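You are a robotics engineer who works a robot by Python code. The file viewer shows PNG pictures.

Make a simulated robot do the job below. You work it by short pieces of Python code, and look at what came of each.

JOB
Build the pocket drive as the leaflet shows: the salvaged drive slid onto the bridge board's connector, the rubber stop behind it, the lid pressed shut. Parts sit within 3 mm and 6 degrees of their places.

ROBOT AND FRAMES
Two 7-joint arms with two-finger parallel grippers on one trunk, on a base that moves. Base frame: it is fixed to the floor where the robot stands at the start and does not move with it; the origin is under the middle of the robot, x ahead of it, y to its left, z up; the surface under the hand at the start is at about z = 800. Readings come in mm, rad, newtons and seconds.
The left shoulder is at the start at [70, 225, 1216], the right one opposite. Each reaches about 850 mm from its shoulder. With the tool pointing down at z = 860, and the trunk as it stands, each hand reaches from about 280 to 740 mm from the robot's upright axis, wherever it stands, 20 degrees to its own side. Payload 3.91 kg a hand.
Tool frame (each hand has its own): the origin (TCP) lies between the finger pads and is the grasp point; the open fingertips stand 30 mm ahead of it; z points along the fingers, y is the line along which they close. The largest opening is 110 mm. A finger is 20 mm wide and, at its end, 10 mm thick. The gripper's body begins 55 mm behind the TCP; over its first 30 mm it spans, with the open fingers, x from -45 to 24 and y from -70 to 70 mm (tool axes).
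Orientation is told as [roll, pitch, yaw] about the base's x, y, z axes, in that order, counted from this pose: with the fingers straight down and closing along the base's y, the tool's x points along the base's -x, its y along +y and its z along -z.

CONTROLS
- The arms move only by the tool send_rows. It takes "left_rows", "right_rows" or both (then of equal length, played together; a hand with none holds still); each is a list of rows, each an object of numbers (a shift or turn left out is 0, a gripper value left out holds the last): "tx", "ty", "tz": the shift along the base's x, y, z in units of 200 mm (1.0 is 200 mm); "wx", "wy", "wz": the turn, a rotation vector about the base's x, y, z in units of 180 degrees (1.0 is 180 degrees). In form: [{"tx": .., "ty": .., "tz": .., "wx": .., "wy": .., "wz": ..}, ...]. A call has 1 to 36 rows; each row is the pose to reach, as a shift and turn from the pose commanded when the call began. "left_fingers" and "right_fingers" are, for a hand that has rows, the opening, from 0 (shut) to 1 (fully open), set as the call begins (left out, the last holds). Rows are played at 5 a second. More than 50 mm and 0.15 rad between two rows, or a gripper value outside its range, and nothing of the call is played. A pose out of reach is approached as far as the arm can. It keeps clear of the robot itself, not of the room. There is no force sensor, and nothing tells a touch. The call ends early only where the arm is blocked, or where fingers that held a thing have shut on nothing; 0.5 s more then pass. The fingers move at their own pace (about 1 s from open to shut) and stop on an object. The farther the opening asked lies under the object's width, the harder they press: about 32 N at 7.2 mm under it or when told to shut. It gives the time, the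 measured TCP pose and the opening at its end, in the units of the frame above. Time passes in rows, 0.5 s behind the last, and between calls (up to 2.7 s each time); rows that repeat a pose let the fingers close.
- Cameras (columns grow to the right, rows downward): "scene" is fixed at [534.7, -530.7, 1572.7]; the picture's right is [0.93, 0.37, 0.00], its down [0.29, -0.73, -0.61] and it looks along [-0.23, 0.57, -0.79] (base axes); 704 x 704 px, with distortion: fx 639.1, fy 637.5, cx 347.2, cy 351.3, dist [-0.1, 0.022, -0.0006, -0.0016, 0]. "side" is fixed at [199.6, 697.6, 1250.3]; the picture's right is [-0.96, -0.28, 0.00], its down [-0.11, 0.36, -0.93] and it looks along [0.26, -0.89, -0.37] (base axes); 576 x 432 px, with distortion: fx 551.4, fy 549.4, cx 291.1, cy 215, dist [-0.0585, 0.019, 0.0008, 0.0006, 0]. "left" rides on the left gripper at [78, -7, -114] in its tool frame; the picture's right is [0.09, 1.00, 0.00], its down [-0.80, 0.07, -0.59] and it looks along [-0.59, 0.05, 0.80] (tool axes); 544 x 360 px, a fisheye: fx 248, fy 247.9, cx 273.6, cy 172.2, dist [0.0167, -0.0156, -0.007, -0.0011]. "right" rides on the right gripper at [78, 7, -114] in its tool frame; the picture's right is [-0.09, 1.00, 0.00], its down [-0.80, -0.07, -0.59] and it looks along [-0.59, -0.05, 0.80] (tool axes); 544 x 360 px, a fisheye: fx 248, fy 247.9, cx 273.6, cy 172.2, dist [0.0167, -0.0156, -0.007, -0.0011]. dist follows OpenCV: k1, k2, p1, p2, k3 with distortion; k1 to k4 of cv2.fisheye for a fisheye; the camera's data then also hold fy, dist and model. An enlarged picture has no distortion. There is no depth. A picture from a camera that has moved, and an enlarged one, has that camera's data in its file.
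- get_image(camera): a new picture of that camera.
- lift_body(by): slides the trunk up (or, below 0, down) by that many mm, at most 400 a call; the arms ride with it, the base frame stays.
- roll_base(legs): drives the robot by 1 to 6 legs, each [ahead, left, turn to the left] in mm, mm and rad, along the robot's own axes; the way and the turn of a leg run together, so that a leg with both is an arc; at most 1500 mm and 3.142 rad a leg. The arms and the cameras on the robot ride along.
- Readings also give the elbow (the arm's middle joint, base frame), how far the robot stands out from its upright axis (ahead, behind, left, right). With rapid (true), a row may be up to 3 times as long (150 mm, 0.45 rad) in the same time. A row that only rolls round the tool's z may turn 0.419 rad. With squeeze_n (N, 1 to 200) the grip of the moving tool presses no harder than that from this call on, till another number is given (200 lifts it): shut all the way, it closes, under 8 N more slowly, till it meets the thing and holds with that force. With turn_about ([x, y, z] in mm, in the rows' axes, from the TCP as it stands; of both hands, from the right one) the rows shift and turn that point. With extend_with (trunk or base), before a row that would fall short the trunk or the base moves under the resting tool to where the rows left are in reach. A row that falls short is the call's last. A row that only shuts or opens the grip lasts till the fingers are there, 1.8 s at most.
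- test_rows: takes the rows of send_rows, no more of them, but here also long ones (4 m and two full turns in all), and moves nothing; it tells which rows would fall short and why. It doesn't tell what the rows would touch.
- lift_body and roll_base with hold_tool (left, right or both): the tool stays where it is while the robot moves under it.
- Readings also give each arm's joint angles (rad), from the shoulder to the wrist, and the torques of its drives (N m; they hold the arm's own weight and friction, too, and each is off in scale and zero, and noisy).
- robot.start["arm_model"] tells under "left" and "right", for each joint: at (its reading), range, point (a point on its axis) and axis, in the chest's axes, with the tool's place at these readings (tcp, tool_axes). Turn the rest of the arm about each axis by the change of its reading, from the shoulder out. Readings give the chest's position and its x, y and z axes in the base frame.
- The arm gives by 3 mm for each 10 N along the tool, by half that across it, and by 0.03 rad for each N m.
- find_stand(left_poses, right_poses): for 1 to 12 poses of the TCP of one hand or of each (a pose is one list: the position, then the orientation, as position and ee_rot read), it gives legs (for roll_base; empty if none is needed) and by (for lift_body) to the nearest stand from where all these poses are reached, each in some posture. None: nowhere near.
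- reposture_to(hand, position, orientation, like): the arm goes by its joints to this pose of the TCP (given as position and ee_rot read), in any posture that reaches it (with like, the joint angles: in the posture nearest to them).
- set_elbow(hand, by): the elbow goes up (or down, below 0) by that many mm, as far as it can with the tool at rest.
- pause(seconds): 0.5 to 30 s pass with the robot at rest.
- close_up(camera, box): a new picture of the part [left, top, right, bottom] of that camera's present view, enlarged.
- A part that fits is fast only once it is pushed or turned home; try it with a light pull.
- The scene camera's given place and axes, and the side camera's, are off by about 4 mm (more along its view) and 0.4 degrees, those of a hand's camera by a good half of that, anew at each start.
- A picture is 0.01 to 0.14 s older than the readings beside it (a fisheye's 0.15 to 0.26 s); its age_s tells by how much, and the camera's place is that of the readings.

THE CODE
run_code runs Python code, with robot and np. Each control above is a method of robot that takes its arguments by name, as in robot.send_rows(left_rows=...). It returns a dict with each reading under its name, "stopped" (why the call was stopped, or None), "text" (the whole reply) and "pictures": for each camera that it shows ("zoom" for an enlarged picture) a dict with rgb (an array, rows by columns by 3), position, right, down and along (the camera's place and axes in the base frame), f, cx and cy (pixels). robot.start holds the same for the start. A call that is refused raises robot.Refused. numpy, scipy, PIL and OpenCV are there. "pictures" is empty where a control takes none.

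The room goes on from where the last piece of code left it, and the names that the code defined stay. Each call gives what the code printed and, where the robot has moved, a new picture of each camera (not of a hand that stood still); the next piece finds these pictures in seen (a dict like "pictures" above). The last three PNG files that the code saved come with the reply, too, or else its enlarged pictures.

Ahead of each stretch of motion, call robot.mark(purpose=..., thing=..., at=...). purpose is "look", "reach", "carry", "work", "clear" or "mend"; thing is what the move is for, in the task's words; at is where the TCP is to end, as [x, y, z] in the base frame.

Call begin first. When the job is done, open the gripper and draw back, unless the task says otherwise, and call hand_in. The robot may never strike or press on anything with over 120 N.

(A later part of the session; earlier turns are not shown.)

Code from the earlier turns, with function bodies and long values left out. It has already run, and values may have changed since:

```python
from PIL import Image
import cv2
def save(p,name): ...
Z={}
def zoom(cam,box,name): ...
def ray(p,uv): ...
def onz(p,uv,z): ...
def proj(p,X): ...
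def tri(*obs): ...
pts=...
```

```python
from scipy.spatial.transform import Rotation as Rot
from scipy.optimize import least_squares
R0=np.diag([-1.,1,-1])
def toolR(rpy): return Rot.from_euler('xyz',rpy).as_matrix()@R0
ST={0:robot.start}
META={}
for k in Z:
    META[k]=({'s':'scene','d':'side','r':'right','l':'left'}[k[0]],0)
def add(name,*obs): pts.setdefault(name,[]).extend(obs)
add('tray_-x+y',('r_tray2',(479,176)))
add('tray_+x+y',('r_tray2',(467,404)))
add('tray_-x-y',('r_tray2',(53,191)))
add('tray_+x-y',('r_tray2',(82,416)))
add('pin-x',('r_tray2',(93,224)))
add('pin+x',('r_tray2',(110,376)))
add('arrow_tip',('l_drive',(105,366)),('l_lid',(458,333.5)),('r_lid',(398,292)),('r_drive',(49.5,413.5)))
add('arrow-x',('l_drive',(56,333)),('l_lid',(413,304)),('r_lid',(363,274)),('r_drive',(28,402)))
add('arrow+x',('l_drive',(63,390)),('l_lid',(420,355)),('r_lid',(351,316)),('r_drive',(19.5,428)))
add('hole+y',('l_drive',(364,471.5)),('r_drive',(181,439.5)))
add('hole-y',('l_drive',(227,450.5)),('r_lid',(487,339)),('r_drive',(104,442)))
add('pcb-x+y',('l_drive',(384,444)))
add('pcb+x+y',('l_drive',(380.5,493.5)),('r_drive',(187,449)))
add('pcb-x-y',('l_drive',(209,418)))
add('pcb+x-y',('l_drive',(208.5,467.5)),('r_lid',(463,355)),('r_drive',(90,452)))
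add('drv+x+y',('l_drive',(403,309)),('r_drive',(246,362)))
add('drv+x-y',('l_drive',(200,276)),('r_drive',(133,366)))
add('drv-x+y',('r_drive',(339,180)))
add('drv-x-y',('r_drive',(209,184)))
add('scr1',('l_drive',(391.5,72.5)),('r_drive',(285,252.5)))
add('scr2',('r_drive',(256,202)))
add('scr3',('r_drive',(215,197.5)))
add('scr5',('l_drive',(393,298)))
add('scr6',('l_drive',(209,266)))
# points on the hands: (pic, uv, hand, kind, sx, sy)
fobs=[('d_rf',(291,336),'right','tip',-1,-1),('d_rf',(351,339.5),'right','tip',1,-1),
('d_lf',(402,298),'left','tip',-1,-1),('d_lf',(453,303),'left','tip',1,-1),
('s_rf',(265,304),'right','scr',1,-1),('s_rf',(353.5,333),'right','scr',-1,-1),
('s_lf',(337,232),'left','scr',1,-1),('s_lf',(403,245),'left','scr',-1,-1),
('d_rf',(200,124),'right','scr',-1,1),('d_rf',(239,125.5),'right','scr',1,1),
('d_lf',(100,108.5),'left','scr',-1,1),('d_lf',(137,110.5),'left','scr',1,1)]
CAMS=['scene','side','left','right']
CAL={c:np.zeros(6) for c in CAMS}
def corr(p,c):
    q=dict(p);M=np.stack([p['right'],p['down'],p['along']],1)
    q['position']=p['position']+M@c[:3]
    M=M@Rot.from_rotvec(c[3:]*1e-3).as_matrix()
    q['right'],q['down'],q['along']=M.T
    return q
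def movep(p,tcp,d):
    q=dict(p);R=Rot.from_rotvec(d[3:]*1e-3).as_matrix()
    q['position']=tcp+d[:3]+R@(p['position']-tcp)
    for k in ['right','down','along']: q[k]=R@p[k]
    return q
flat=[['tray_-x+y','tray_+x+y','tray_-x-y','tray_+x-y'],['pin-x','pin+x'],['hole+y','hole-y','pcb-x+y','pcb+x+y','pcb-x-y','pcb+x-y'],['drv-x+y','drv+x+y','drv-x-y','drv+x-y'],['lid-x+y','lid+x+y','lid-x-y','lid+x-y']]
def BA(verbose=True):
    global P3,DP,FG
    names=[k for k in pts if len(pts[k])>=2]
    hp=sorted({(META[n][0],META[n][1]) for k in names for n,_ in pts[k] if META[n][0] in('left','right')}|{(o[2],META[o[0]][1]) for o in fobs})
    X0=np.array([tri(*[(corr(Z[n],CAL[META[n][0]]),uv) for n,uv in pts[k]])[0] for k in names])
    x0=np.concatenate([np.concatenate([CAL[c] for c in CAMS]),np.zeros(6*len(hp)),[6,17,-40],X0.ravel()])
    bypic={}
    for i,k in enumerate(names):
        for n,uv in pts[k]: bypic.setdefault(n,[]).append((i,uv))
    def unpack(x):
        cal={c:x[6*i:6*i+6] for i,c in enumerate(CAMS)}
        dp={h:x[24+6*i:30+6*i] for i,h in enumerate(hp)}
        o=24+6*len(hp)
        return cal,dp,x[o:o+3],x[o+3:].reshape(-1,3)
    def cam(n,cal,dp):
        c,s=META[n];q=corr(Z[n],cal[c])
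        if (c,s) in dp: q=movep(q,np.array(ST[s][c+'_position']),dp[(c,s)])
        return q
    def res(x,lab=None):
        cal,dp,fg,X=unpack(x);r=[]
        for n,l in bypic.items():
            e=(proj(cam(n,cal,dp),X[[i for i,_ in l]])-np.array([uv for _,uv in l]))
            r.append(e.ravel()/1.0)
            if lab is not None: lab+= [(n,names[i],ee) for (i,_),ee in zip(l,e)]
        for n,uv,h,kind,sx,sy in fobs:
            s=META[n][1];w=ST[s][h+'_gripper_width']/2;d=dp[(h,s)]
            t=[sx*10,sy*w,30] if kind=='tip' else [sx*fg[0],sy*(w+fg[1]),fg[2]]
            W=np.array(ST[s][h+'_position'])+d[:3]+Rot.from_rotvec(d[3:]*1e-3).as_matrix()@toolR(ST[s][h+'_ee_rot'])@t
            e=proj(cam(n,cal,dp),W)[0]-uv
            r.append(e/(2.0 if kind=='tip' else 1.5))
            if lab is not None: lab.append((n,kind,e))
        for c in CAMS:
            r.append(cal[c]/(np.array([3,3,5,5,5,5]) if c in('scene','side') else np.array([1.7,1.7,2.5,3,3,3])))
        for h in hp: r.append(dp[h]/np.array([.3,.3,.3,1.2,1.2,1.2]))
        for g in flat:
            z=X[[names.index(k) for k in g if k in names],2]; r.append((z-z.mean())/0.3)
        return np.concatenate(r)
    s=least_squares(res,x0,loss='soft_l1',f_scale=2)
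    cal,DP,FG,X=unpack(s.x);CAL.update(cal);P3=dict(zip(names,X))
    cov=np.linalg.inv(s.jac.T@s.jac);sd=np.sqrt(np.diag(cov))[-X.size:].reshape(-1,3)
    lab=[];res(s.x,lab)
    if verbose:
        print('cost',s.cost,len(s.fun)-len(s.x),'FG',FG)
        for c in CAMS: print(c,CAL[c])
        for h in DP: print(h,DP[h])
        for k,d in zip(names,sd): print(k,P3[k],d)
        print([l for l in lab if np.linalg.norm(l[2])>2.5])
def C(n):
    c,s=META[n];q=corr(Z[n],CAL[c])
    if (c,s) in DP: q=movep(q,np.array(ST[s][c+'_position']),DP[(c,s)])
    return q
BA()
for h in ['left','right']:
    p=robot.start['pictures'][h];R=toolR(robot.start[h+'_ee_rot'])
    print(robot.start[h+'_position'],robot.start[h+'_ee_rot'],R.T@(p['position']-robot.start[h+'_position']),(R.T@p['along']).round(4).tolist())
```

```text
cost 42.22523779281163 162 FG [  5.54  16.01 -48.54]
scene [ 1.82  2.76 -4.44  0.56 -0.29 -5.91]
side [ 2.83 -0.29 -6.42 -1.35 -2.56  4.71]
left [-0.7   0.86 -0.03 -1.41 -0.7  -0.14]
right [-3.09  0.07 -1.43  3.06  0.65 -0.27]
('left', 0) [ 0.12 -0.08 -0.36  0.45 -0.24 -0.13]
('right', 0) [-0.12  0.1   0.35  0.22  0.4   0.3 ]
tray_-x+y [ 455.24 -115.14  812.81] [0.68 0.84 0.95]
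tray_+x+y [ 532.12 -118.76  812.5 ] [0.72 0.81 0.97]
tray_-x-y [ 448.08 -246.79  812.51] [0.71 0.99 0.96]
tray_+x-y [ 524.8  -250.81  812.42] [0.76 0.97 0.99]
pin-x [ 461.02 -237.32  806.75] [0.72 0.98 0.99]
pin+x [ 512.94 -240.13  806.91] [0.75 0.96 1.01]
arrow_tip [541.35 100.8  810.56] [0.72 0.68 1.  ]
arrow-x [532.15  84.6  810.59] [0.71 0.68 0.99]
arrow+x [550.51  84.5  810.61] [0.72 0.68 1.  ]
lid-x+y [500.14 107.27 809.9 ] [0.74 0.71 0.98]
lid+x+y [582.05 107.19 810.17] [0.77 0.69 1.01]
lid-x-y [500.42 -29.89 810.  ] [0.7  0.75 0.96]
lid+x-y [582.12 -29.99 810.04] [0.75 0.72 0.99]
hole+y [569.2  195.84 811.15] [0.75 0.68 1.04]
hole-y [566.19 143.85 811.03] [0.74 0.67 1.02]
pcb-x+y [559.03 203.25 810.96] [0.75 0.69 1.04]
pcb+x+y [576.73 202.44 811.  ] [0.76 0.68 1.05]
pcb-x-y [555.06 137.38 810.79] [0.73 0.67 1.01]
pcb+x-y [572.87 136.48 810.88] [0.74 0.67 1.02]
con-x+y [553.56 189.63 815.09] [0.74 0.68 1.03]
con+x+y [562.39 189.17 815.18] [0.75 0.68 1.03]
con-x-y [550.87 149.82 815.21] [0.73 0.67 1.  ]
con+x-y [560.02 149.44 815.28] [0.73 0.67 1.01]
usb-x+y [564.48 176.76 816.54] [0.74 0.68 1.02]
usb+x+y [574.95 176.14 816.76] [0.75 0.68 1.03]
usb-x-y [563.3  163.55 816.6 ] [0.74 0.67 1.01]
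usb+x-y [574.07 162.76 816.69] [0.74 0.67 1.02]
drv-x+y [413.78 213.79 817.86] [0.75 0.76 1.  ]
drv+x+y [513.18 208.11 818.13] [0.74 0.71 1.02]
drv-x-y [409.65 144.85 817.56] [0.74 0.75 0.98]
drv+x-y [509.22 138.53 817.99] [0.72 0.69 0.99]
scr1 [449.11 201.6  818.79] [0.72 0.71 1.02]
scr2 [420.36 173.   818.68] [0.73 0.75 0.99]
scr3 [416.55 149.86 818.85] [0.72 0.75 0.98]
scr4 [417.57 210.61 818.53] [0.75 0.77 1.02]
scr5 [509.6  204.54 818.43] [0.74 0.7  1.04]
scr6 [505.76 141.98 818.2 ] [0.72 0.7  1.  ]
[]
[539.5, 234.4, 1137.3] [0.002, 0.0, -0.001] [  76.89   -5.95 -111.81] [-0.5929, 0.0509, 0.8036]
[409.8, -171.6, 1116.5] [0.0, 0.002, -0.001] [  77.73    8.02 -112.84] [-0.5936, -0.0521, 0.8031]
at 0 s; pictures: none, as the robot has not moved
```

```python
def frame(c,yaw):
    R=Rot.from_euler('z',yaw,degrees=True).as_matrix(); c=np.array(c,float)
    return (lambda X:(np.array(X,float)-c)@R),(lambda x:c+np.array(x,float)@R.T)
tc=np.mean([P3[k] for k in flat[0]],0);print(tc)
toT,fromT=frame([tc[0],tc[1],0],-3.1)
s=C('s_tray');d=C('d_tray2')
for k in flat[0]+flat[1]: print(k,toT(P3[k]))
for n,uv in dict(cut1o=(227,177),cut1i=(238,181),cut2o=(163,317),cut2i=(174,321),cut3i=(541,311),cut3o=(552,315),cut4i=(484,454),cut4o=(495,459),backin1=(304,42),backin2=(600,163),frontin1=(80,526),frontin2=(397,669),notch1=(201,582),notch1o=(196,592),notch2=(270,614),notch2o=(265,626)).items():
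    print(n,toT(onz(s,uv,tc[2])))
def height(p,uv,xy):
    dd=ray(p,uv)[0];o=p['position'];t=((np.array(xy[:2])-o[:2])@dd[:2])/(dd[:2]@dd[:2]);return o+t*dd
print('tray bottom',height(d,(330,339),P3['tray_-x+y']),height(d,(91,300),P3['tray_+x+y']),'floor',height(d,(330,332),P3['tray_-x+y']))
print('lid bottom',height(C('d_lid'),(338,404),P3['lid-x+y']),height(C('d_lid'),(32,348),P3['lid+x+y']))
print('drv bottom',height(C('d_drive'),(447,326),P3['drv-x+y']),height(C('d_board'),(416,362),P3['drv+x+y']))
print('pcb bottom',height(C('d_board'),(204,304),P3['pcb-x+y']),'con bottom',height(C('d_board'),(268,257),P3['con-x+y']))
for a,b in [((440,144),(192,251)),((471,173),(165,245)),((107,461),(383,145)),((138,490),(357,138)),((141,517),None)]:
    if b: print('stop',*tri((C('s_stop'),a),(C('d_stop'),b)))
X=tri((C('s_stop'),(440,144)),(C('d_stop'),(192,251)))[0];print(height(C('d_stop'),(191,296),X))
def crop(n,box,k=3,g=0.7,name=None,marks=None):
    im=Z[n]['rgb'] if isinstance(n,str) else n
    a=im[box[1]:box[3],box[0]:box[2]]
    a=cv2.resize(a,None,fx=k,fy=k,interpolation=cv2.INTER_CUBIC)
    a=(255*(a/255.)**g).astype(np.uint8)
    Image.fromarray(a).save((name or 'crop_'+n)+'.png')
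crop('s_tray',(40,480,440,704),2.5,0.6)
crop('d_board',(100,60,430,320),3,0.55)
crop('s_board',(0,100,460,540),2,0.55)
```

```text
[ 490.06 -182.87  812.56]
tray_-x+y [-38.43  65.75 812.81]
tray_+x+y [ 38.53  66.3  812.5 ]
tray_-x-y [-38.46 -66.09 812.51]
tray_+x-y [ 38.36 -65.96 812.42]
pin-x [-26.05 -55.94 806.75]
pin+x [ 25.95 -55.94 806.91]
cut1o [-38.51  24.14 812.56]
cut1i [-35.9   24.29 812.56]
cut2o [-38.23 -12.84 812.56]
cut2i [-35.69 -12.68 812.56]
cut3i [ 36.04  23.74 812.56]
cut3o [ 38.54  23.88 812.56]
cut4i [ 36.1  -12.39 812.56]
cut4o [ 38.61 -12.44 812.56]
backin1 [-35.61  63.13 812.56]
backin2 [ 35.98  63.1  812.56]
frontin1 [-35.44 -63.65 812.56]
frontin2 [ 35.94 -63.6  812.56]
notch1 [ -7.68 -63.91 812.56]
notch1o [ -7.79 -66.32 812.56]
notch2 [  7.93 -64.07 812.56]
notch2o [  7.95 -66.85 812.56]
tray bottom [ 455.63 -115.01  798.92] [ 531.8  -118.89  798.98] floor [ 455.6  -115.02  801.22]
lid bottom [500.33 107.37 799.44] [582.02 107.17 799.89]
drv bottom [414.5  214.11 810.  ] [513.31 208.19 810.48]
pcb bottom [559.12 203.31 809.66] con bottom [553.81 189.8  811.4 ]
stop [ 406.54 -226.09  808.08] [np.float64(0.0065588824633473885), np.float64(0.006558882463323626)]
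stop [ 412.51 -228.36  807.61] [np.float64(0.05482901731240469), np.float64(0.05482901731231064)]
stop [ 380.64 -288.29  807.62] [np.float64(0.0006427360552983438), np.float64(0.0006427360553700066)]
stop [ 386.52 -290.45  807.58] [np.float64(0.0375741511673336), np.float64(0.03757415116735464)]
[ 406.56 -226.09  798.22]
at 0 s; pictures: crop_s_tray.png, crop_d_board.png, crop_s_board.png
```

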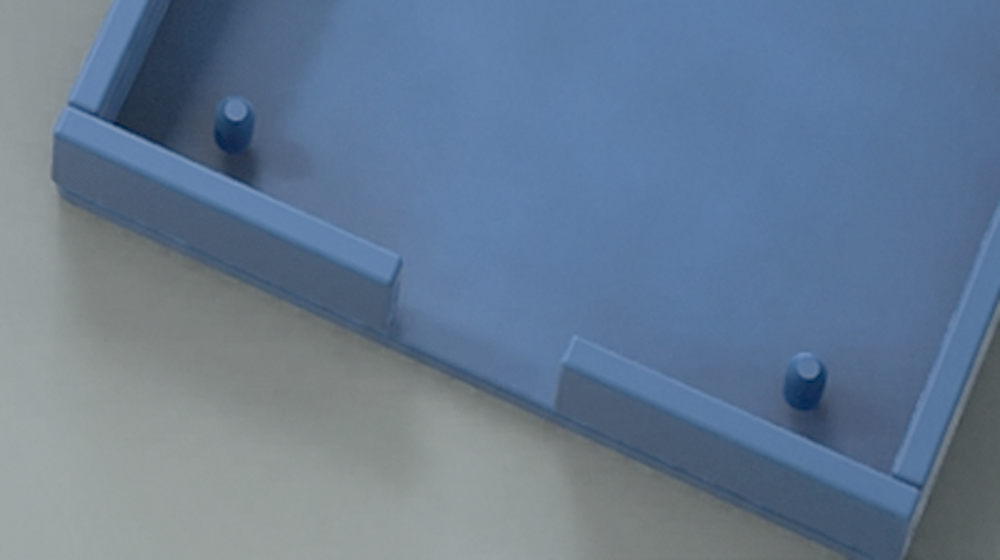

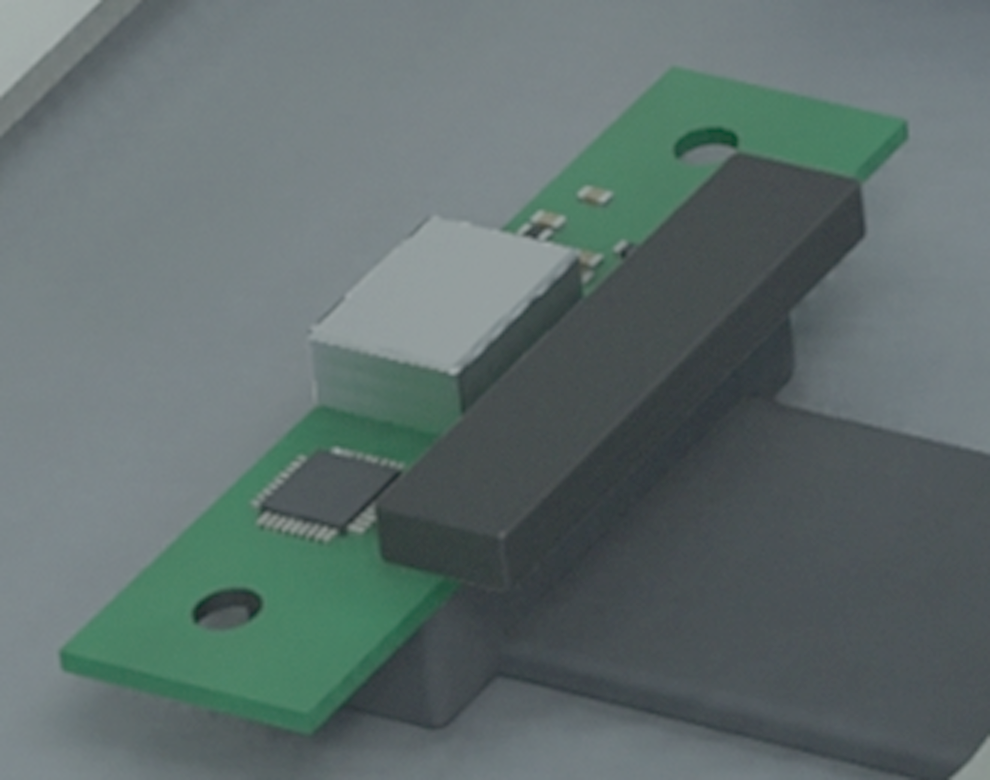

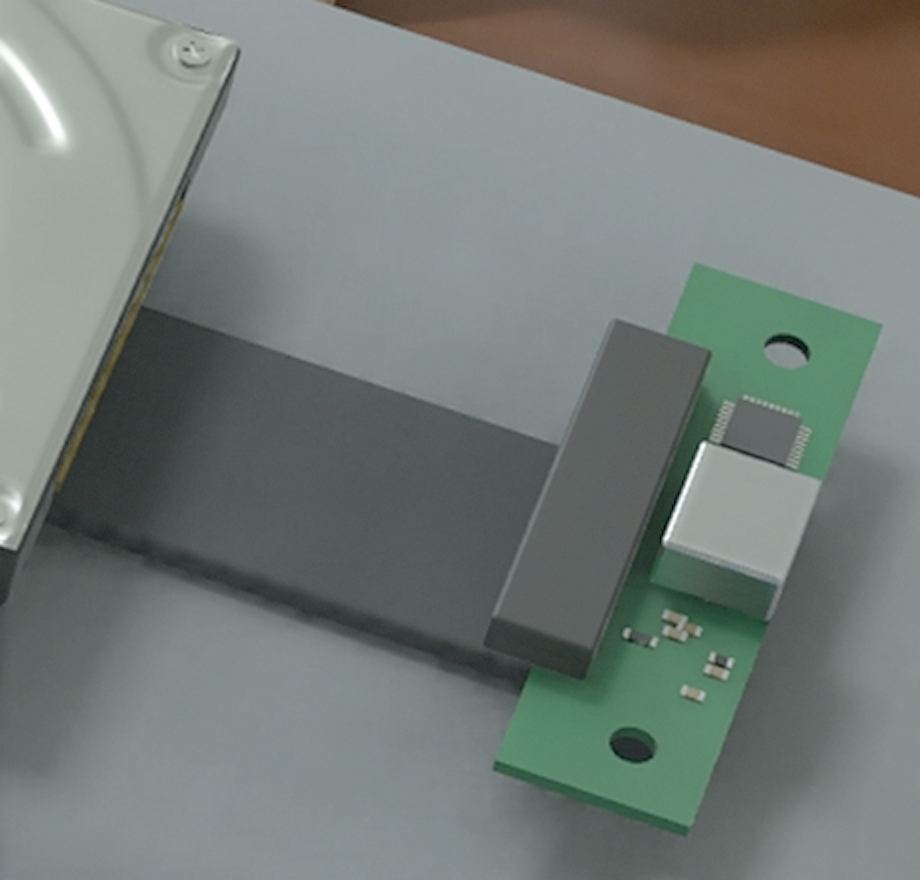

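```python
sc=corr(robot.start['pictures']['scene'],CAL['scene']);sd_=corr(robot.start['pictures']['side'],CAL['side'])
print('table',onz(sc,[(258,573),(522,702),(429,269)],799.5))
print('leaflet bottom',onz(sc,[(496,587),(566,335)],803),'top',tri((sc,(704,562)),(sd_,(152,98))))
from scipy.interpolate import PchipInterpolator
CMD={h:[np.array(robot.start[h+'_position'],float),toolR([0,0,0])] for h in('left','right')}
def ori(yaw,tilt=0):
    # tilt: fingers lean away from the camera side
    return Rot.from_euler('z',yaw,degrees=True).as_matrix()@Rot.from_euler('y',-tilt,degrees=True).as_matrix()@R0
def path(h,wps,blend=25):
    # wps: list of (pos,R); returns dense blended path
    P=[CMD[h][0]]+[np.array(w[0],float) for w in wps];Rs=[CMD[h][1]]+[w[1] for w in wps]
    dp=[];dq=[]
    for i in range(len(wps)):
        rv=Rot.from_matrix(Rs[i+1]@Rs[i].T).as_rotvec()
        n=max(2,int(max(np.linalg.norm(P[i+1]-P[i]),np.linalg.norm(rv)*333)*2))
        t=np.arange(n)/n
        dp.append(P[i]+t[:,None]*(P[i+1]-P[i]));dq.append((Rot.from_rotvec(t[:,None]*rv)*Rot.from_matrix(Rs[i])).as_quat())
    dp=np.vstack(dp+[P[-1]]);dq=np.vstack(dq+[Rot.from_matrix(Rs[-1]).as_quat()])
    for i in range(1,len(dq)):
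        if dq[i]@dq[i-1]<0:dq[i]*=-1
    if len(wps)>1 and blend>0:
        k=int(blend*4)+1;A=np.hstack([dp,dq]);A=np.vstack([np.repeat(A[:1],k,0),A,np.repeat(A[-1:],k,0)])
        A=np.stack([np.convolve(A[:,j],np.ones(k)/k,'valid') for j in range(7)],1);dp,dq=A[:,:3],A[:,3:]
    R=Rot.from_quat(dq)
    ds=np.maximum(np.linalg.norm(np.diff(dp,axis=0),axis=1),(R[1:]*R[:-1].inv()).magnitude()*333)
    return dp,R,np.concatenate([[0],np.cumsum(ds+1e-9)])
def prof(n):
    v=np.minimum(np.minimum((np.arange(n)+1)/2.5,(n-np.arange(n)-0.3)/3.0),1);return np.cumsum(v)/v.sum(),v.max()/v.sum()
def plan(step=44,blend=25,nmin=1,**hw):
    ps={h:path(h,w,blend) for h,w in hw.items()};L=max(p[2][-1] for p in ps.values())
    n=nmin
    while prof(n)[1]*L>step:n+=1
    out={}
    for h,(dp,R,s) in ps.items():
        rows=[]
        for u in prof(n)[0]:
            x=np.interp(u*s[-1],s,np.arange(len(s)));i=min(int(x),len(s)-2);f=x-i
            p=dp[i]*(1-f)+dp[i+1]*f;r=Rot.from_rotvec(f*(R[i+1]*R[i].inv()).as_rotvec())*R[i]
            t=(p-CMD[h][0])/200;w=(r*Rot.from_matrix(CMD[h][1]).inv()).as_rotvec()/np.pi
            rows.append(dict(tx=float(t[0]),ty=float(t[1]),tz=float(t[2]),wx=float(w[0]),wy=float(w[1]),wz=float(w[2])))
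        out[h+'_rows']=rows
    return out
LOG=[]
def show(r):
    print('t',r['t'],'stopped',r['stopped'])
    for h in('left','right'):
        e=Rot.from_matrix(toolR(r[h+'_ee_rot'])@CMD[h][1].T).as_rotvec()*1e3
        print(h,r[h+'_position'],'err',np.array(r[h+'_position'])-CMD[h][0],'mrad',e,'w',r[h+'_gripper_width'],'\n   q',r[h+'_joint angles'],'tq',r[h+'_joint torques'])
    print('chest',r['chest position'])
def go(lf=None,rf=None,hold=0,squeeze=None,**kw):
    global last
    a=plan(**kw)
    for k in a:a[k]+=[a[k][-1]]*hold
    if lf is not None:a['left_fingers']=lf/110
    if rf is not None:a['right_fingers']=rf/110
    if squeeze is not None:a['squeeze_n']=squeeze
    r=robot.send_rows(**a)
    for h in('left','right'):
        if h in kw:CMD[h]=[np.array(kw[h][-1][0],float),kw[h][-1][1]]
    last=r;LOG.append((r,{h:list(CMD[h]) for h in CMD}));show(r)
    if r['stopped']:print(r['text'])
    return r
hc=(P3['hole+y']+P3['hole-y'])/2
toB,fromB=frame([hc[0],hc[1],0],-3.35)
for k in P3:
    if k[:3] in('hol','pcb','con','usb'):print(k,toB(P3[k]))
Lh=fromB([-13.5,0,870]);Rw=fromT([0,-150,900])
a=plan(left=[(Lh+[0,0,40],ori(-3.35)),(Lh,ori(-3.35))],right=[(fromT([-10,-150,990]),ori(70,32)),(Rw,ori(86.9,42))])
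print(len(a['left_rows']),Lh,Rw);print(robot.test_rows(**a)['text'])
```

```text
table [[ 343.05 -335.56  799.5 ]
 [ 679.27 -359.2   799.5 ]
 [ 377.27  243.29  799.5 ]]
leaflet bottom [[ 617.91 -245.12  803.  ]
 [ 624.14  183.01  803.  ]] top (array([ 758.8 , -255.42, 1061.93]), [np.float64(6.761901991209377), np.float64(6.7619019912095055)])
hole+y [ -0.01  26.04 811.15]
hole-y [  0.01 -26.04 811.03]
pcb-x+y [-10.6   32.84 810.96]
pcb+x+y [  7.11  33.07 811.  ]
pcb-x-y [-10.72 -33.15 810.79]
pcb+x-y [  7.12 -33.01 810.88]
con-x+y [-15.27  18.92 815.09]
con+x+y [ -6.43  18.98 815.18]
con-x-y [-15.63 -20.97 815.21]
con+x-y [ -6.47 -20.82 815.28]
usb-x+y [ -3.61   6.71 816.54]
usb+x+y [  6.87   6.71 816.76]
usb-x-y [ -4.02  -6.55 816.6 ]
usb+x-y [  6.77  -6.7  816.69]
15 [554.22 170.64 870.  ] [ 481.95 -332.65  900.  ]
every row is in reach
at 0 s; pictures: scene, side
```

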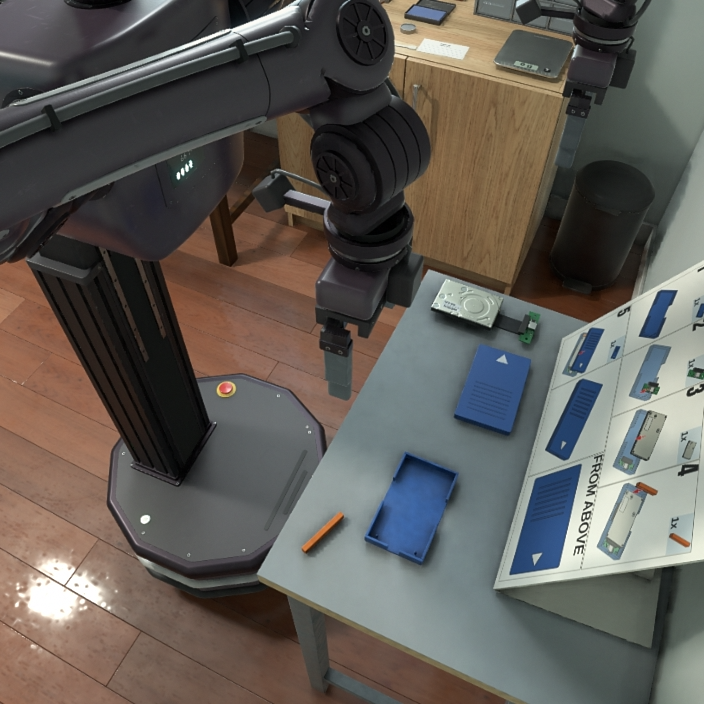

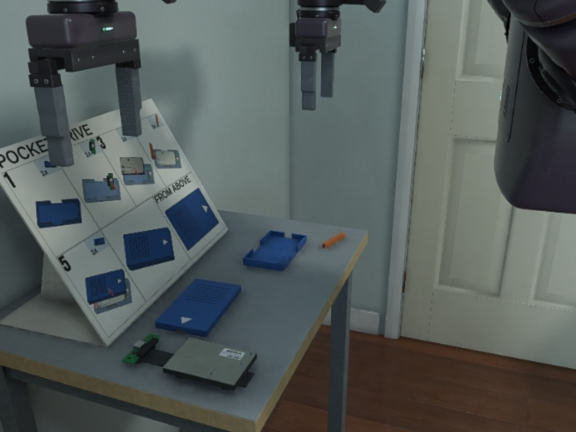

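```python
def rel(h,p,R):
    t=(np.array(p)-CMD[h][0])/200;w=Rot.from_matrix(R@CMD[h][1].T).as_rotvec()/np.pi
    return dict(zip(['tx','ty','tz','wx','wy','wz'],map(float,np.r_[t,w])))
def rgrip(tilt,ytip=-54,clear=3):
    R=ori(86.9,tilt);tip=fromT([0,ytip,799.5+clear+10*np.sin(np.radians(tilt))]);return tip-30*R[:,2],R
for tilt in (35,42,48):
    W=(Rw,ori(86.9,tilt));G=rgrip(tilt)
    seq=[((Lh,ori(-3.35)),W),((fromT([0,100,900]),ori(-60)),W),((fromT([0,-42,834]),ori(-93)),W),((fromT([0,10,870]),ori(-93)),W),((fromT([0,10,833]),ori(-93)),G),((fromT([0,-3,833]),ori(-93)),G)]
    print(tilt,G[0],robot.test_rows(left_rows=[rel('left',*a) for a,b in seq],right_rows=[rel('right',*b) for a,b in seq])['text'])
seq=[(Lh,ori(-3.35)),([541,39,833],ori(-90)),([520,-70,880],ori(-180)),(fromT([0,0,835]),ori(-273))]
print(robot.test_rows(left_rows=[rel('left',*a) for a in seq],right_rows=[rel('right',*W)]*4)['text'])
seq=[(Lh,ori(-3.35)),([541,39,833],ori(90)),([520,-70,880],ori(0)),(fromT([0,0,835]),ori(-93))]
print(robot.test_rows(left_rows=[rel('left',*a) for a in seq],right_rows=[rel('right',*W)]*4)['text'])
```

```text
35 [ 486.21 -253.98  832.81] left hand would fall short: row 3, 4, 5, 6 (row 3: the arm would meet the robot's body; short by 102.0 mm and 0.367 rad; no clear posture reaches the last pose from here; it does with the base 0.0 mm ahead and -100.0 to the left; it does with the tool turned by [-0.262, 0.017, 0.0] rad about the base axes; with extend_with the robot looks for a place from which the rows are in reach)
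42 [ 486.05 -256.84  831.49] left hand would fall short: row 3, 4, 5, 6 (row 3: the arm would meet the robot's body; short by 103.0 mm and 0.367 rad; no clear posture reaches the last pose from here; it does with the base 0.0 mm ahead and -100.0 to the left; it does with the tool turned by [-0.262, 0.017, 0.0] rad about the base axes; with extend_with the robot looks for a place from which the rows are in reach)
48 [ 485.93 -259.05  830.01] left hand would fall short: row 3, 4, 5, 6 (row 3: the arm would meet the robot's body; short by 103.0 mm and 0.367 rad; no clear posture reaches the last pose from here; it does with the base 0.0 mm ahead and -100.0 to the left; it does with the tool turned by [-0.262, 0.017, 0.0] rad about the base axes; with extend_with the robot looks for a place from which the rows are in reach)
left hand would fall short: row 4 (row 4: the arm would meet the robot's body; short by 59.0 mm and 2.182 rad; no clear posture reaches the last pose from here; it does with the base 0.0 mm ahead and -200.0 to the left; it does with the tool turned by [-0.262, 0.017, 0.0] rad about the base axes; with extend_with the robot looks for a place from which the rows are in reach)
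left hand would fall short: row 2, 3, 4 (row 2: joint 5, 7 at its end (1 is at the shoulder); short by 78.0 mm and 0.908 rad; no clear posture reaches the last pose from here; it does with the base 0.0 mm ahead and -100.0 to the left; it does with the tool turned by [-0.262, 0.017, 0.0] rad about the base axes; with extend_with the robot looks for a place from which the rows are in reach)
at 0 s; pictures: scene, side
```

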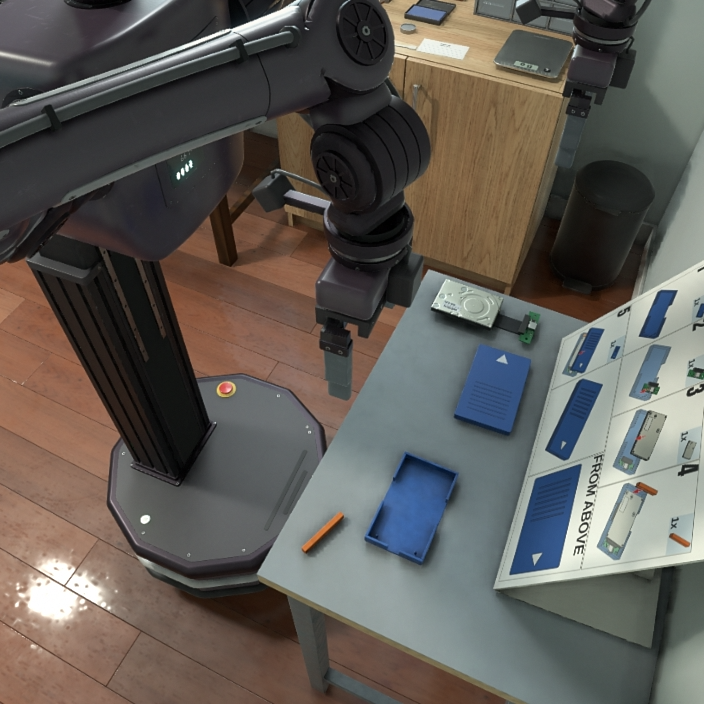

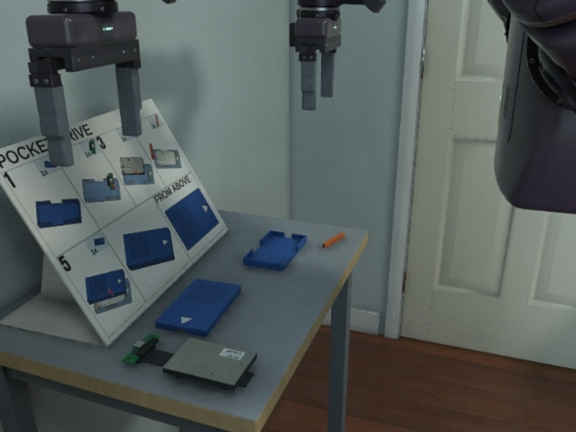

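```python
def pose6(p,R): return list(map(float,np.r_[p,Rot.from_matrix(R@R0).as_euler('xyz')]))
LP=[(fromB([-13,0,842]),ori(-3.35)),([461,176,842],ori(-3.5)),(fromT([0,-42,834]),ori(-93)),(fromT([0,0,833]),ori(-93))]
print(robot.find_stand(left_poses=[pose6(*a) for a in LP],right_poses=[pose6(*rgrip(42)),pose6(Rw,ori(87,42))])['text'])
print(robot.find_stand(left_poses=[pose6(*a) for a in LP])['text'])
for x,y in [(487,-225),(560,-225),(620,-225),(400,-225),(487,-150),(487,-100),(400,-50),(400,-100)]:
    print(x,y,robot.test_rows(left_rows=[rel('left',Lh,ori(-3)),rel('left',[x,50,850],ori(-93)),rel('left',[x,y,834],ori(-93))])['text'][:230])
print('right')
for p,R in [(fromB([-13,0,842]),ori(-3.35)),(fromB([-13,0,842]),ori(176))]:
    print(robot.test_rows(right_rows=[rel('right',p,R)])['text'])
```

```text
legs: [[75.0, -150.0, 0.0]]
by: 0.0
legs: [[75.0, -150.0, 0.0]]
by: 0.0
487 -225 left hand would fall short: row 3 (row 3: the arm would meet the other arm; short by 161.0 mm and 0.0 rad; no clear posture reaches the last pose from here; it does with the base 0.0 mm ahead and -100.0 to the left; it does with t
560 -225 left hand would fall short: row 3 (row 3: the arm would meet the robot's body; short by 145.0 mm and 0.0 rad; no clear posture reaches the last pose from here; it does with the base 0.0 mm ahead and -200.0 to the left; it does wit
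620 -225 left hand would fall short: row 3 (row 3: the arm would meet the robot's body; short by 212.0 mm and 0.0 rad; no clear posture reaches the last pose from here; it does with the base 141.0 mm ahead and -141.0 to the left; with exte
400 -225 left hand would fall short: row 3 (row 3: the arm would meet the other arm; short by 169.0 mm and 0.0 rad; no clear posture reaches the last pose from here; it does with the base -141.0 mm ahead and -141.0 to the left; it does wit
487 -150 left hand would fall short: row 3 (row 3: the arm would meet the other arm; short by 81.0 mm and 0.0 rad; no clear posture reaches the last pose from here; it does with the base 0.0 mm ahead and -100.0 to the left; it does with th
487 -100 left hand would fall short: row 3 (row 3: the arm would meet the other arm; short by 36.0 mm and 0.0 rad; another posture of the arm reaches the last pose; with extend_with the robot looks for a place from which the rows are in re
400 -50 every row is in reach
400 -100 left hand would fall short: row 3 (row 3: the arm would meet the other arm; short by 43.0 mm and 0.0 rad; the last pose is in reach with the trunk moved by 100.0 mm; with extend_with the robot looks for a place from which the rows
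right
right hand would fall short: row 1 (row 1: the arm would meet the robot's body; short by 80.0 mm and 0.0 rad; no clear posture reaches the last pose from here; it does with the base 71.0 mm ahead and 71.0 to the left; it does with the tool turned by [0.175, -0.192, 0.0] rad about the base axes; with extend_with the robot looks for a place from which the rows are in reach)
right hand would fall short: row 1 (row 1: the arm would meet the robot's body; short by 85.0 mm and 0.559 rad; no clear posture reaches the last pose from here; it does with the base 71.0 mm ahead and 71.0 to the left; it does with the tool turned by [0.175, -0.192, 0.0] rad about the base axes; with extend_with the robot looks for a place from which the rows are in reach)
at 0 s; pictures: scene, side
```

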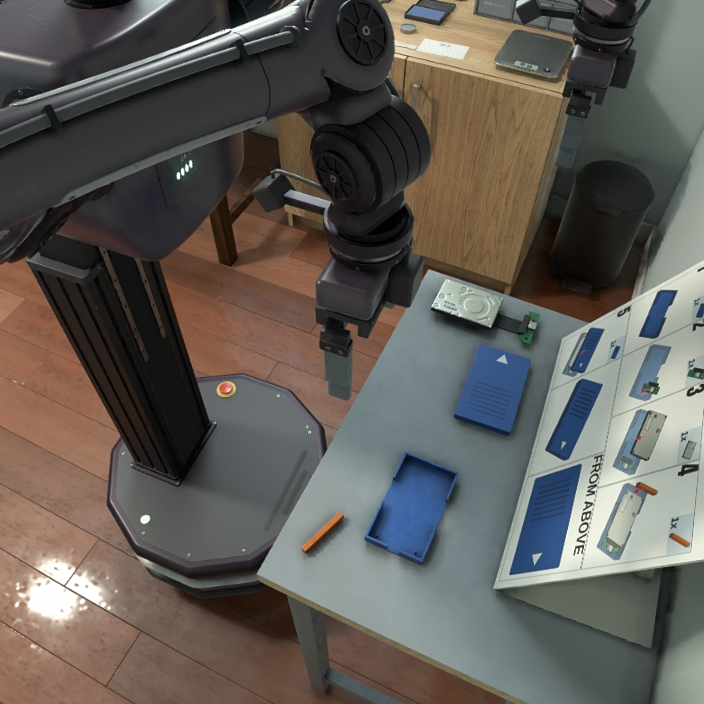

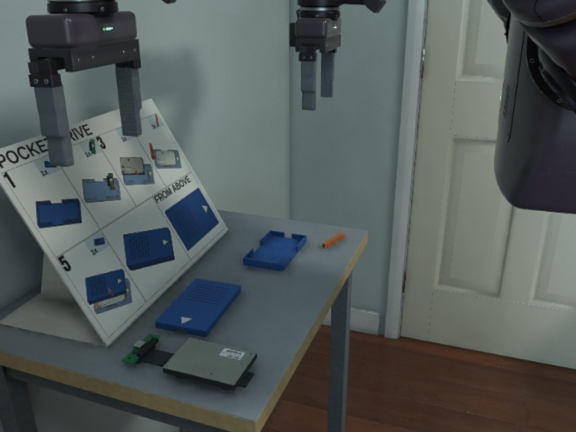

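```python
robot.mark(purpose='reach',thing='bridge board',at=[560,54,1137])
r=robot.roll_base(legs=[[20,-180,0]]);print(r['text'])
for h in CMD: CMD[h]=[np.array(r[h+'_position'],float),toolR(r[h+'_ee_rot'])]
for tilt in (35,42,48):
    W=(Rw,ori(86.9,tilt));G=rgrip(tilt)
    seq=[((Lh,ori(-3.35)),W),((fromT([0,100,900]),ori(-60)),W),((fromT([0,-42,834]),ori(-93)),W),((fromT([0,10,870]),ori(-93)),W),((fromT([0,10,833]),ori(-93)),G),((fromT([0,-3,833]),ori(-93)),G)]
    print(tilt,G[0],robot.test_rows(left_rows=[rel('left',*a) for a,b in seq],right_rows=[rel('right',*b) for a,b in seq])['text'])
```

```text
t: 2.1
left_position: [558.6, 53.3, 1136.6]
left_ee_rot: [0.004, 0.001, -0.002]
left_gripper_width: 109.9
left_joint angles: [2.358, 0.522, -2.241, 1.443, -1.463, 0.679, 2.297]
left_joint torques: [16.21, -1.57, 8.82, -5.24, 0.09, -0.01, 0.18]
left_elbow: [288.1, 184.0, 1395.2]
right_position: [429.7, -351.0, 1117.4]
right_ee_rot: [0.001, 0.004, -0.003]
right_gripper_width: 110.3
right_joint angles: [2.396, 0.726, -1.977, 2.042, -1.463, 0.607, 2.794]
right_joint torques: [12.28, -1.42, 6.3, -3.69, 0.04, -0.01, 0.03]
right_elbow: [254.2, -589.8, 1386.0]
trunk travel left (down, up): [-711.0, 229.0]
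robot x, y, heading: [20.2, -179.2, 0.003]
stands out: [592.0, 265.0, 441.0, 486.0]
chest position: [25.4, -179.6, 1216.6]
chest axes: [[1.0, -0.0007, -0.0043], [0.0007, 1.0, 0.0014], [0.0043, -0.0014, 1.0]]
35 [ 486.21 -253.98  832.81] every row is in reach
42 [ 486.05 -256.84  831.49] every row is in reach
48 [ 485.93 -259.05  830.01] every row is in reach
at 2 s; pictures: scene, right, left, side
```

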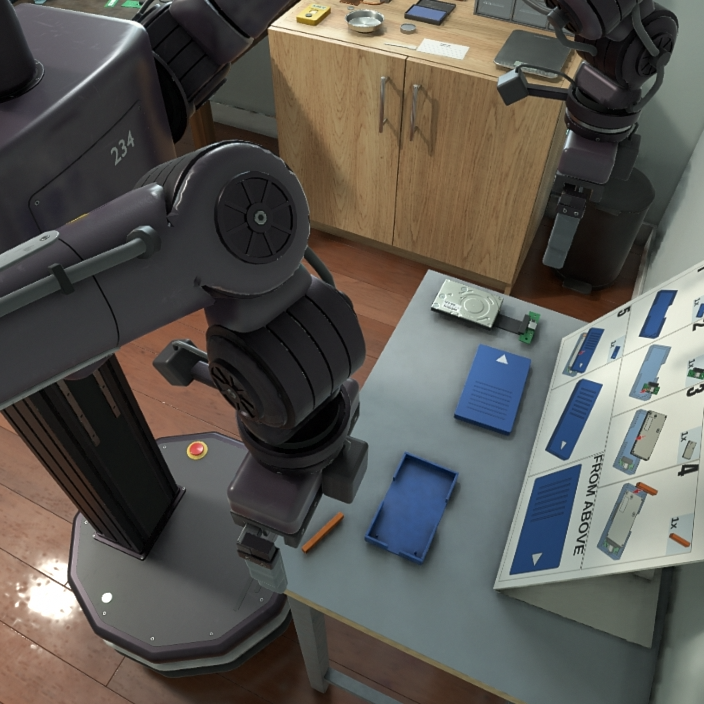

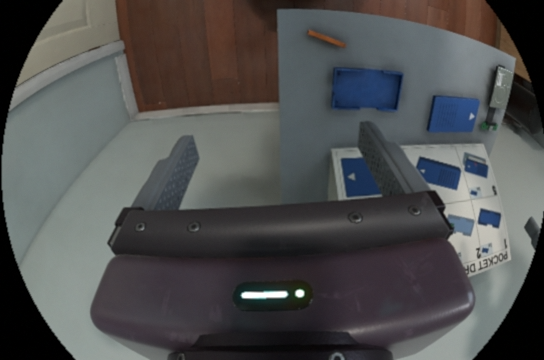

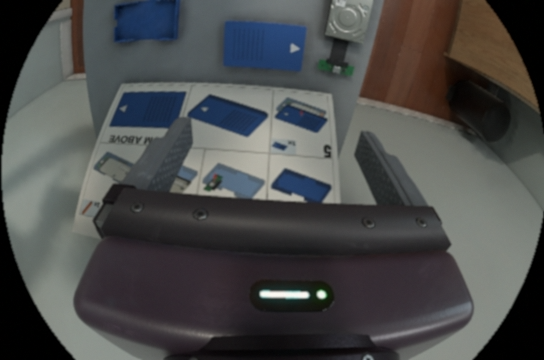

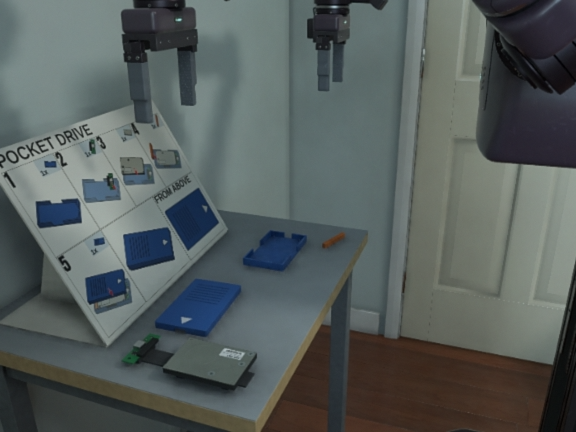

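```python
def campose(p): return p['position'],np.stack([p['right'],p['down'],p['along']],1)
for h in CMD:
    p0,M0=campose(robot.start['pictures'][h]);p1,M1=campose(seen[h])
    print(h,p1-p0,Rot.from_matrix(M1@M0.T).as_rotvec()*1e3, toolR(r[h+'_ee_rot']).T@(p1-r[h+'_position']))
ST[1]=r
CMD['left']=[np.array([559.2,54.0,1137.0]),ori(0)];CMD['right']=[np.array([429.7,-351.3,1117.0]),ori(0)]
Lh=fromB([-13.0,-1,868])
robot.mark(purpose='reach',thing='bridge board',at=list(map(float,fromB([-13,-1,842]))))
Rw=fromT([0,-150,885])
r=go(left=[(Lh+[0,0,60],ori(-3.35)),(Lh,ori(-3.35))],right=[(Rw,ori(86.9,40))],lf=56)
ST[2]=r
```

```text
left [  19.6 -179.7    0.8] [ 3.28  2.76 -0.03] [  76.5    -4.4  -113.24]
right [  20.7 -182.1    1.2] [-0.47  1.72 -1.38] [  77.17    5.28 -112.99]
t 6.0 stopped None
left [553.1, 171.9, 867.6] err [-1.56  2.29 -0.4 ] mrad [ 1.76 -4.11 -1.53] w 55.9 
   q [1.765, 0.848, -2.173, 1.408, -1.136, 0.192, 2.075] tq [16.85, -1.64, 10.37, -1.92, 0.18, 0.0, 0.2]
right [480.2, -329.6, 886.3] err [-1.75  3.05  1.3 ] mrad [-0.9   3.89 -8.48] w 110.3 
   q [1.731, 1.03, -2.194, 1.859, -0.532, 0.391, 0.948] tq [13.96, -0.35, 7.57, 0.85, 0.96, 0.22, 0.01]
chest [24.2, -178.5, 1216.9]
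at 6 s; pictures: scene, right, left, side
```

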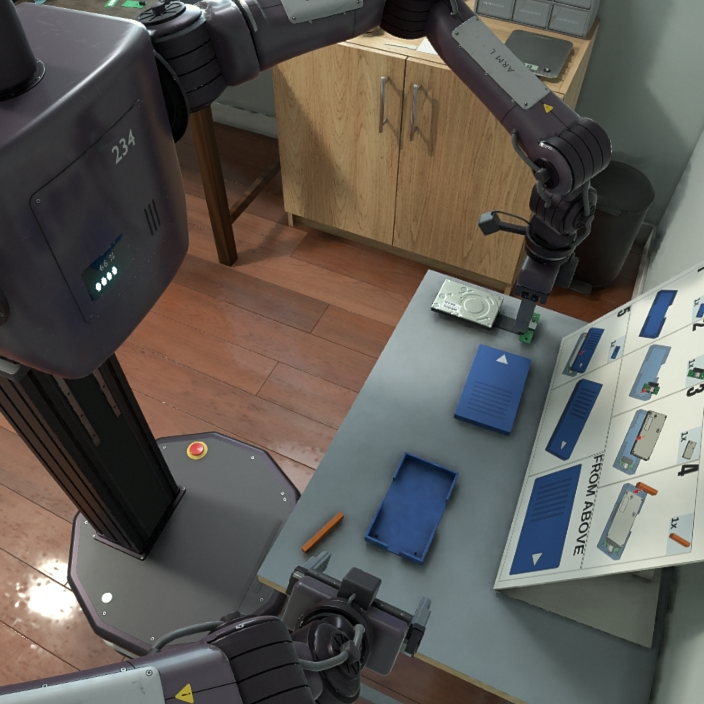

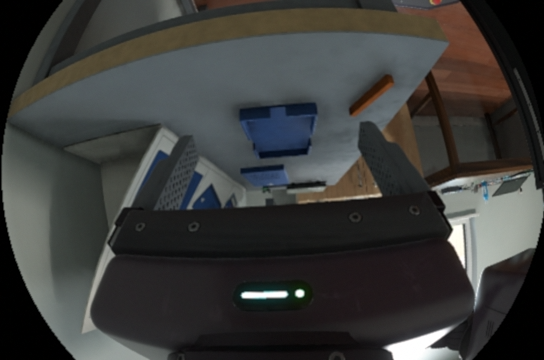

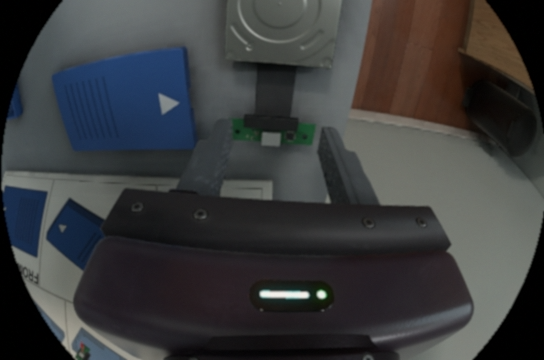

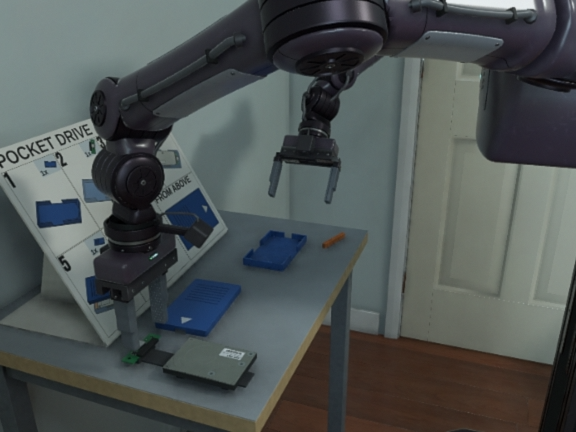

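```python
def zm(cam,box,name):
    p=zoom(cam,box,name);META[name]=(cam,max(ST));return p
zm('left',[205,75,345,175],'l2_board')
zm('side',[95,275,215,375],'d2_lf')
zm('scene',[480,265,570,355],'s2_lf')
print(Z['l2_board']['position'],seen['left']['position'])
```

```text
[474.1 170.3 980.8] [474.1 170.3 980.8]
at 6 s; pictures: l2_board.png, d2_lf.png, s2_lf.png
```

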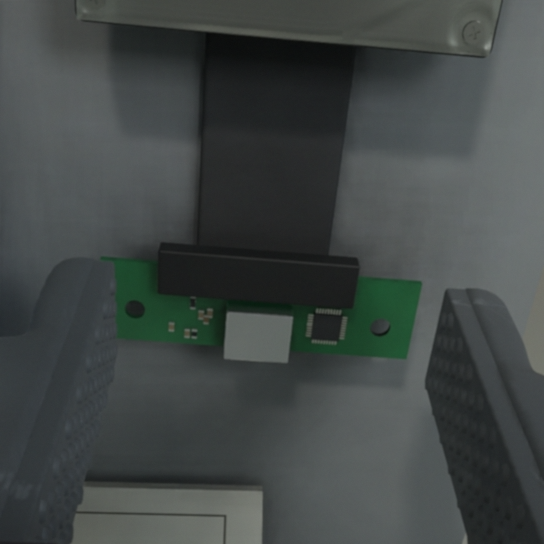

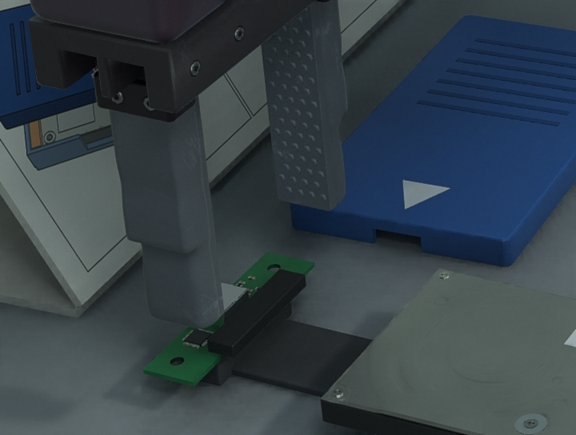

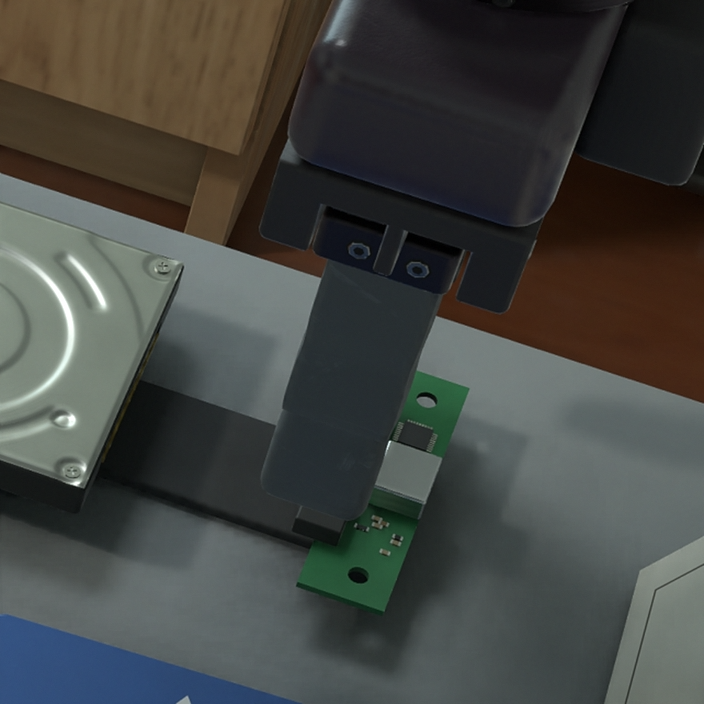

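```python
zm('left',[226,90,320,170],'l2_board2')
zm('right',[232,85,326,175],'r2_tray')
zm('side',[255,130,355,210],'d2_rf')
```

```text
at 6 s; pictures: l2_board2.png, r2_tray.png, d2_rf.png
```

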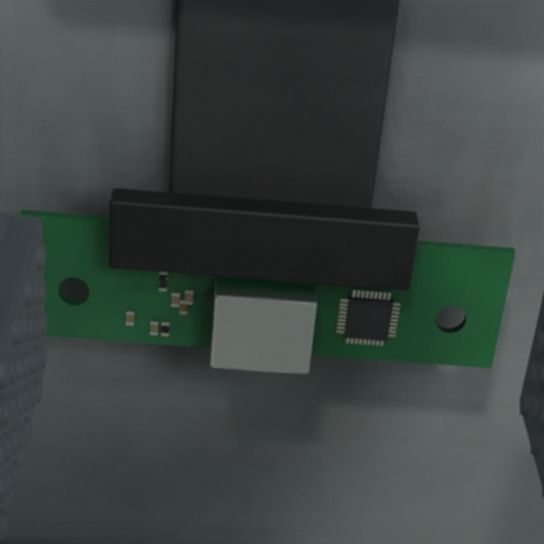

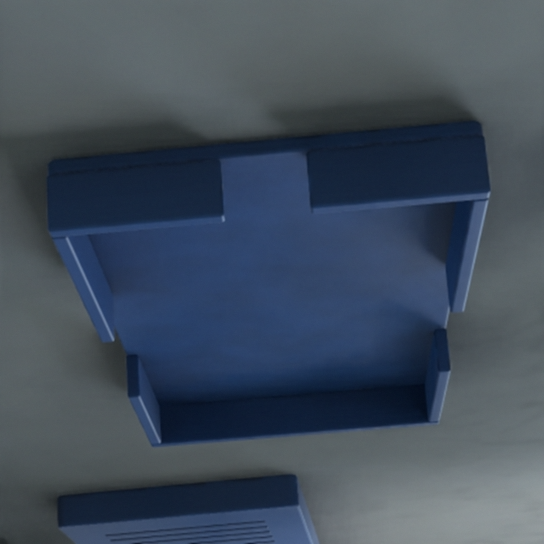

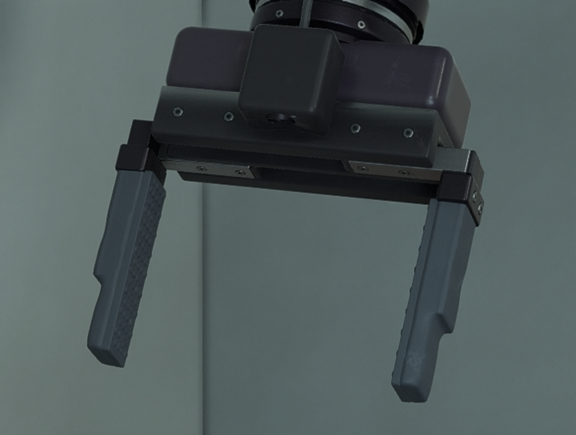

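```python
zm('right',[165,90,395,200],'r2_f')
zm('left',[115,100,445,245],'l2_f')
crop('l2_board',(60,220,500,420),2.4,0.5)
crop('r2_f',(0,0,544,544),2,0.6);crop('l2_f',(0,100,544,444),2,0.6)
```

```text
at 6 s; pictures: crop_l2_board.png, crop_r2_f.png, crop_l2_f.png
```

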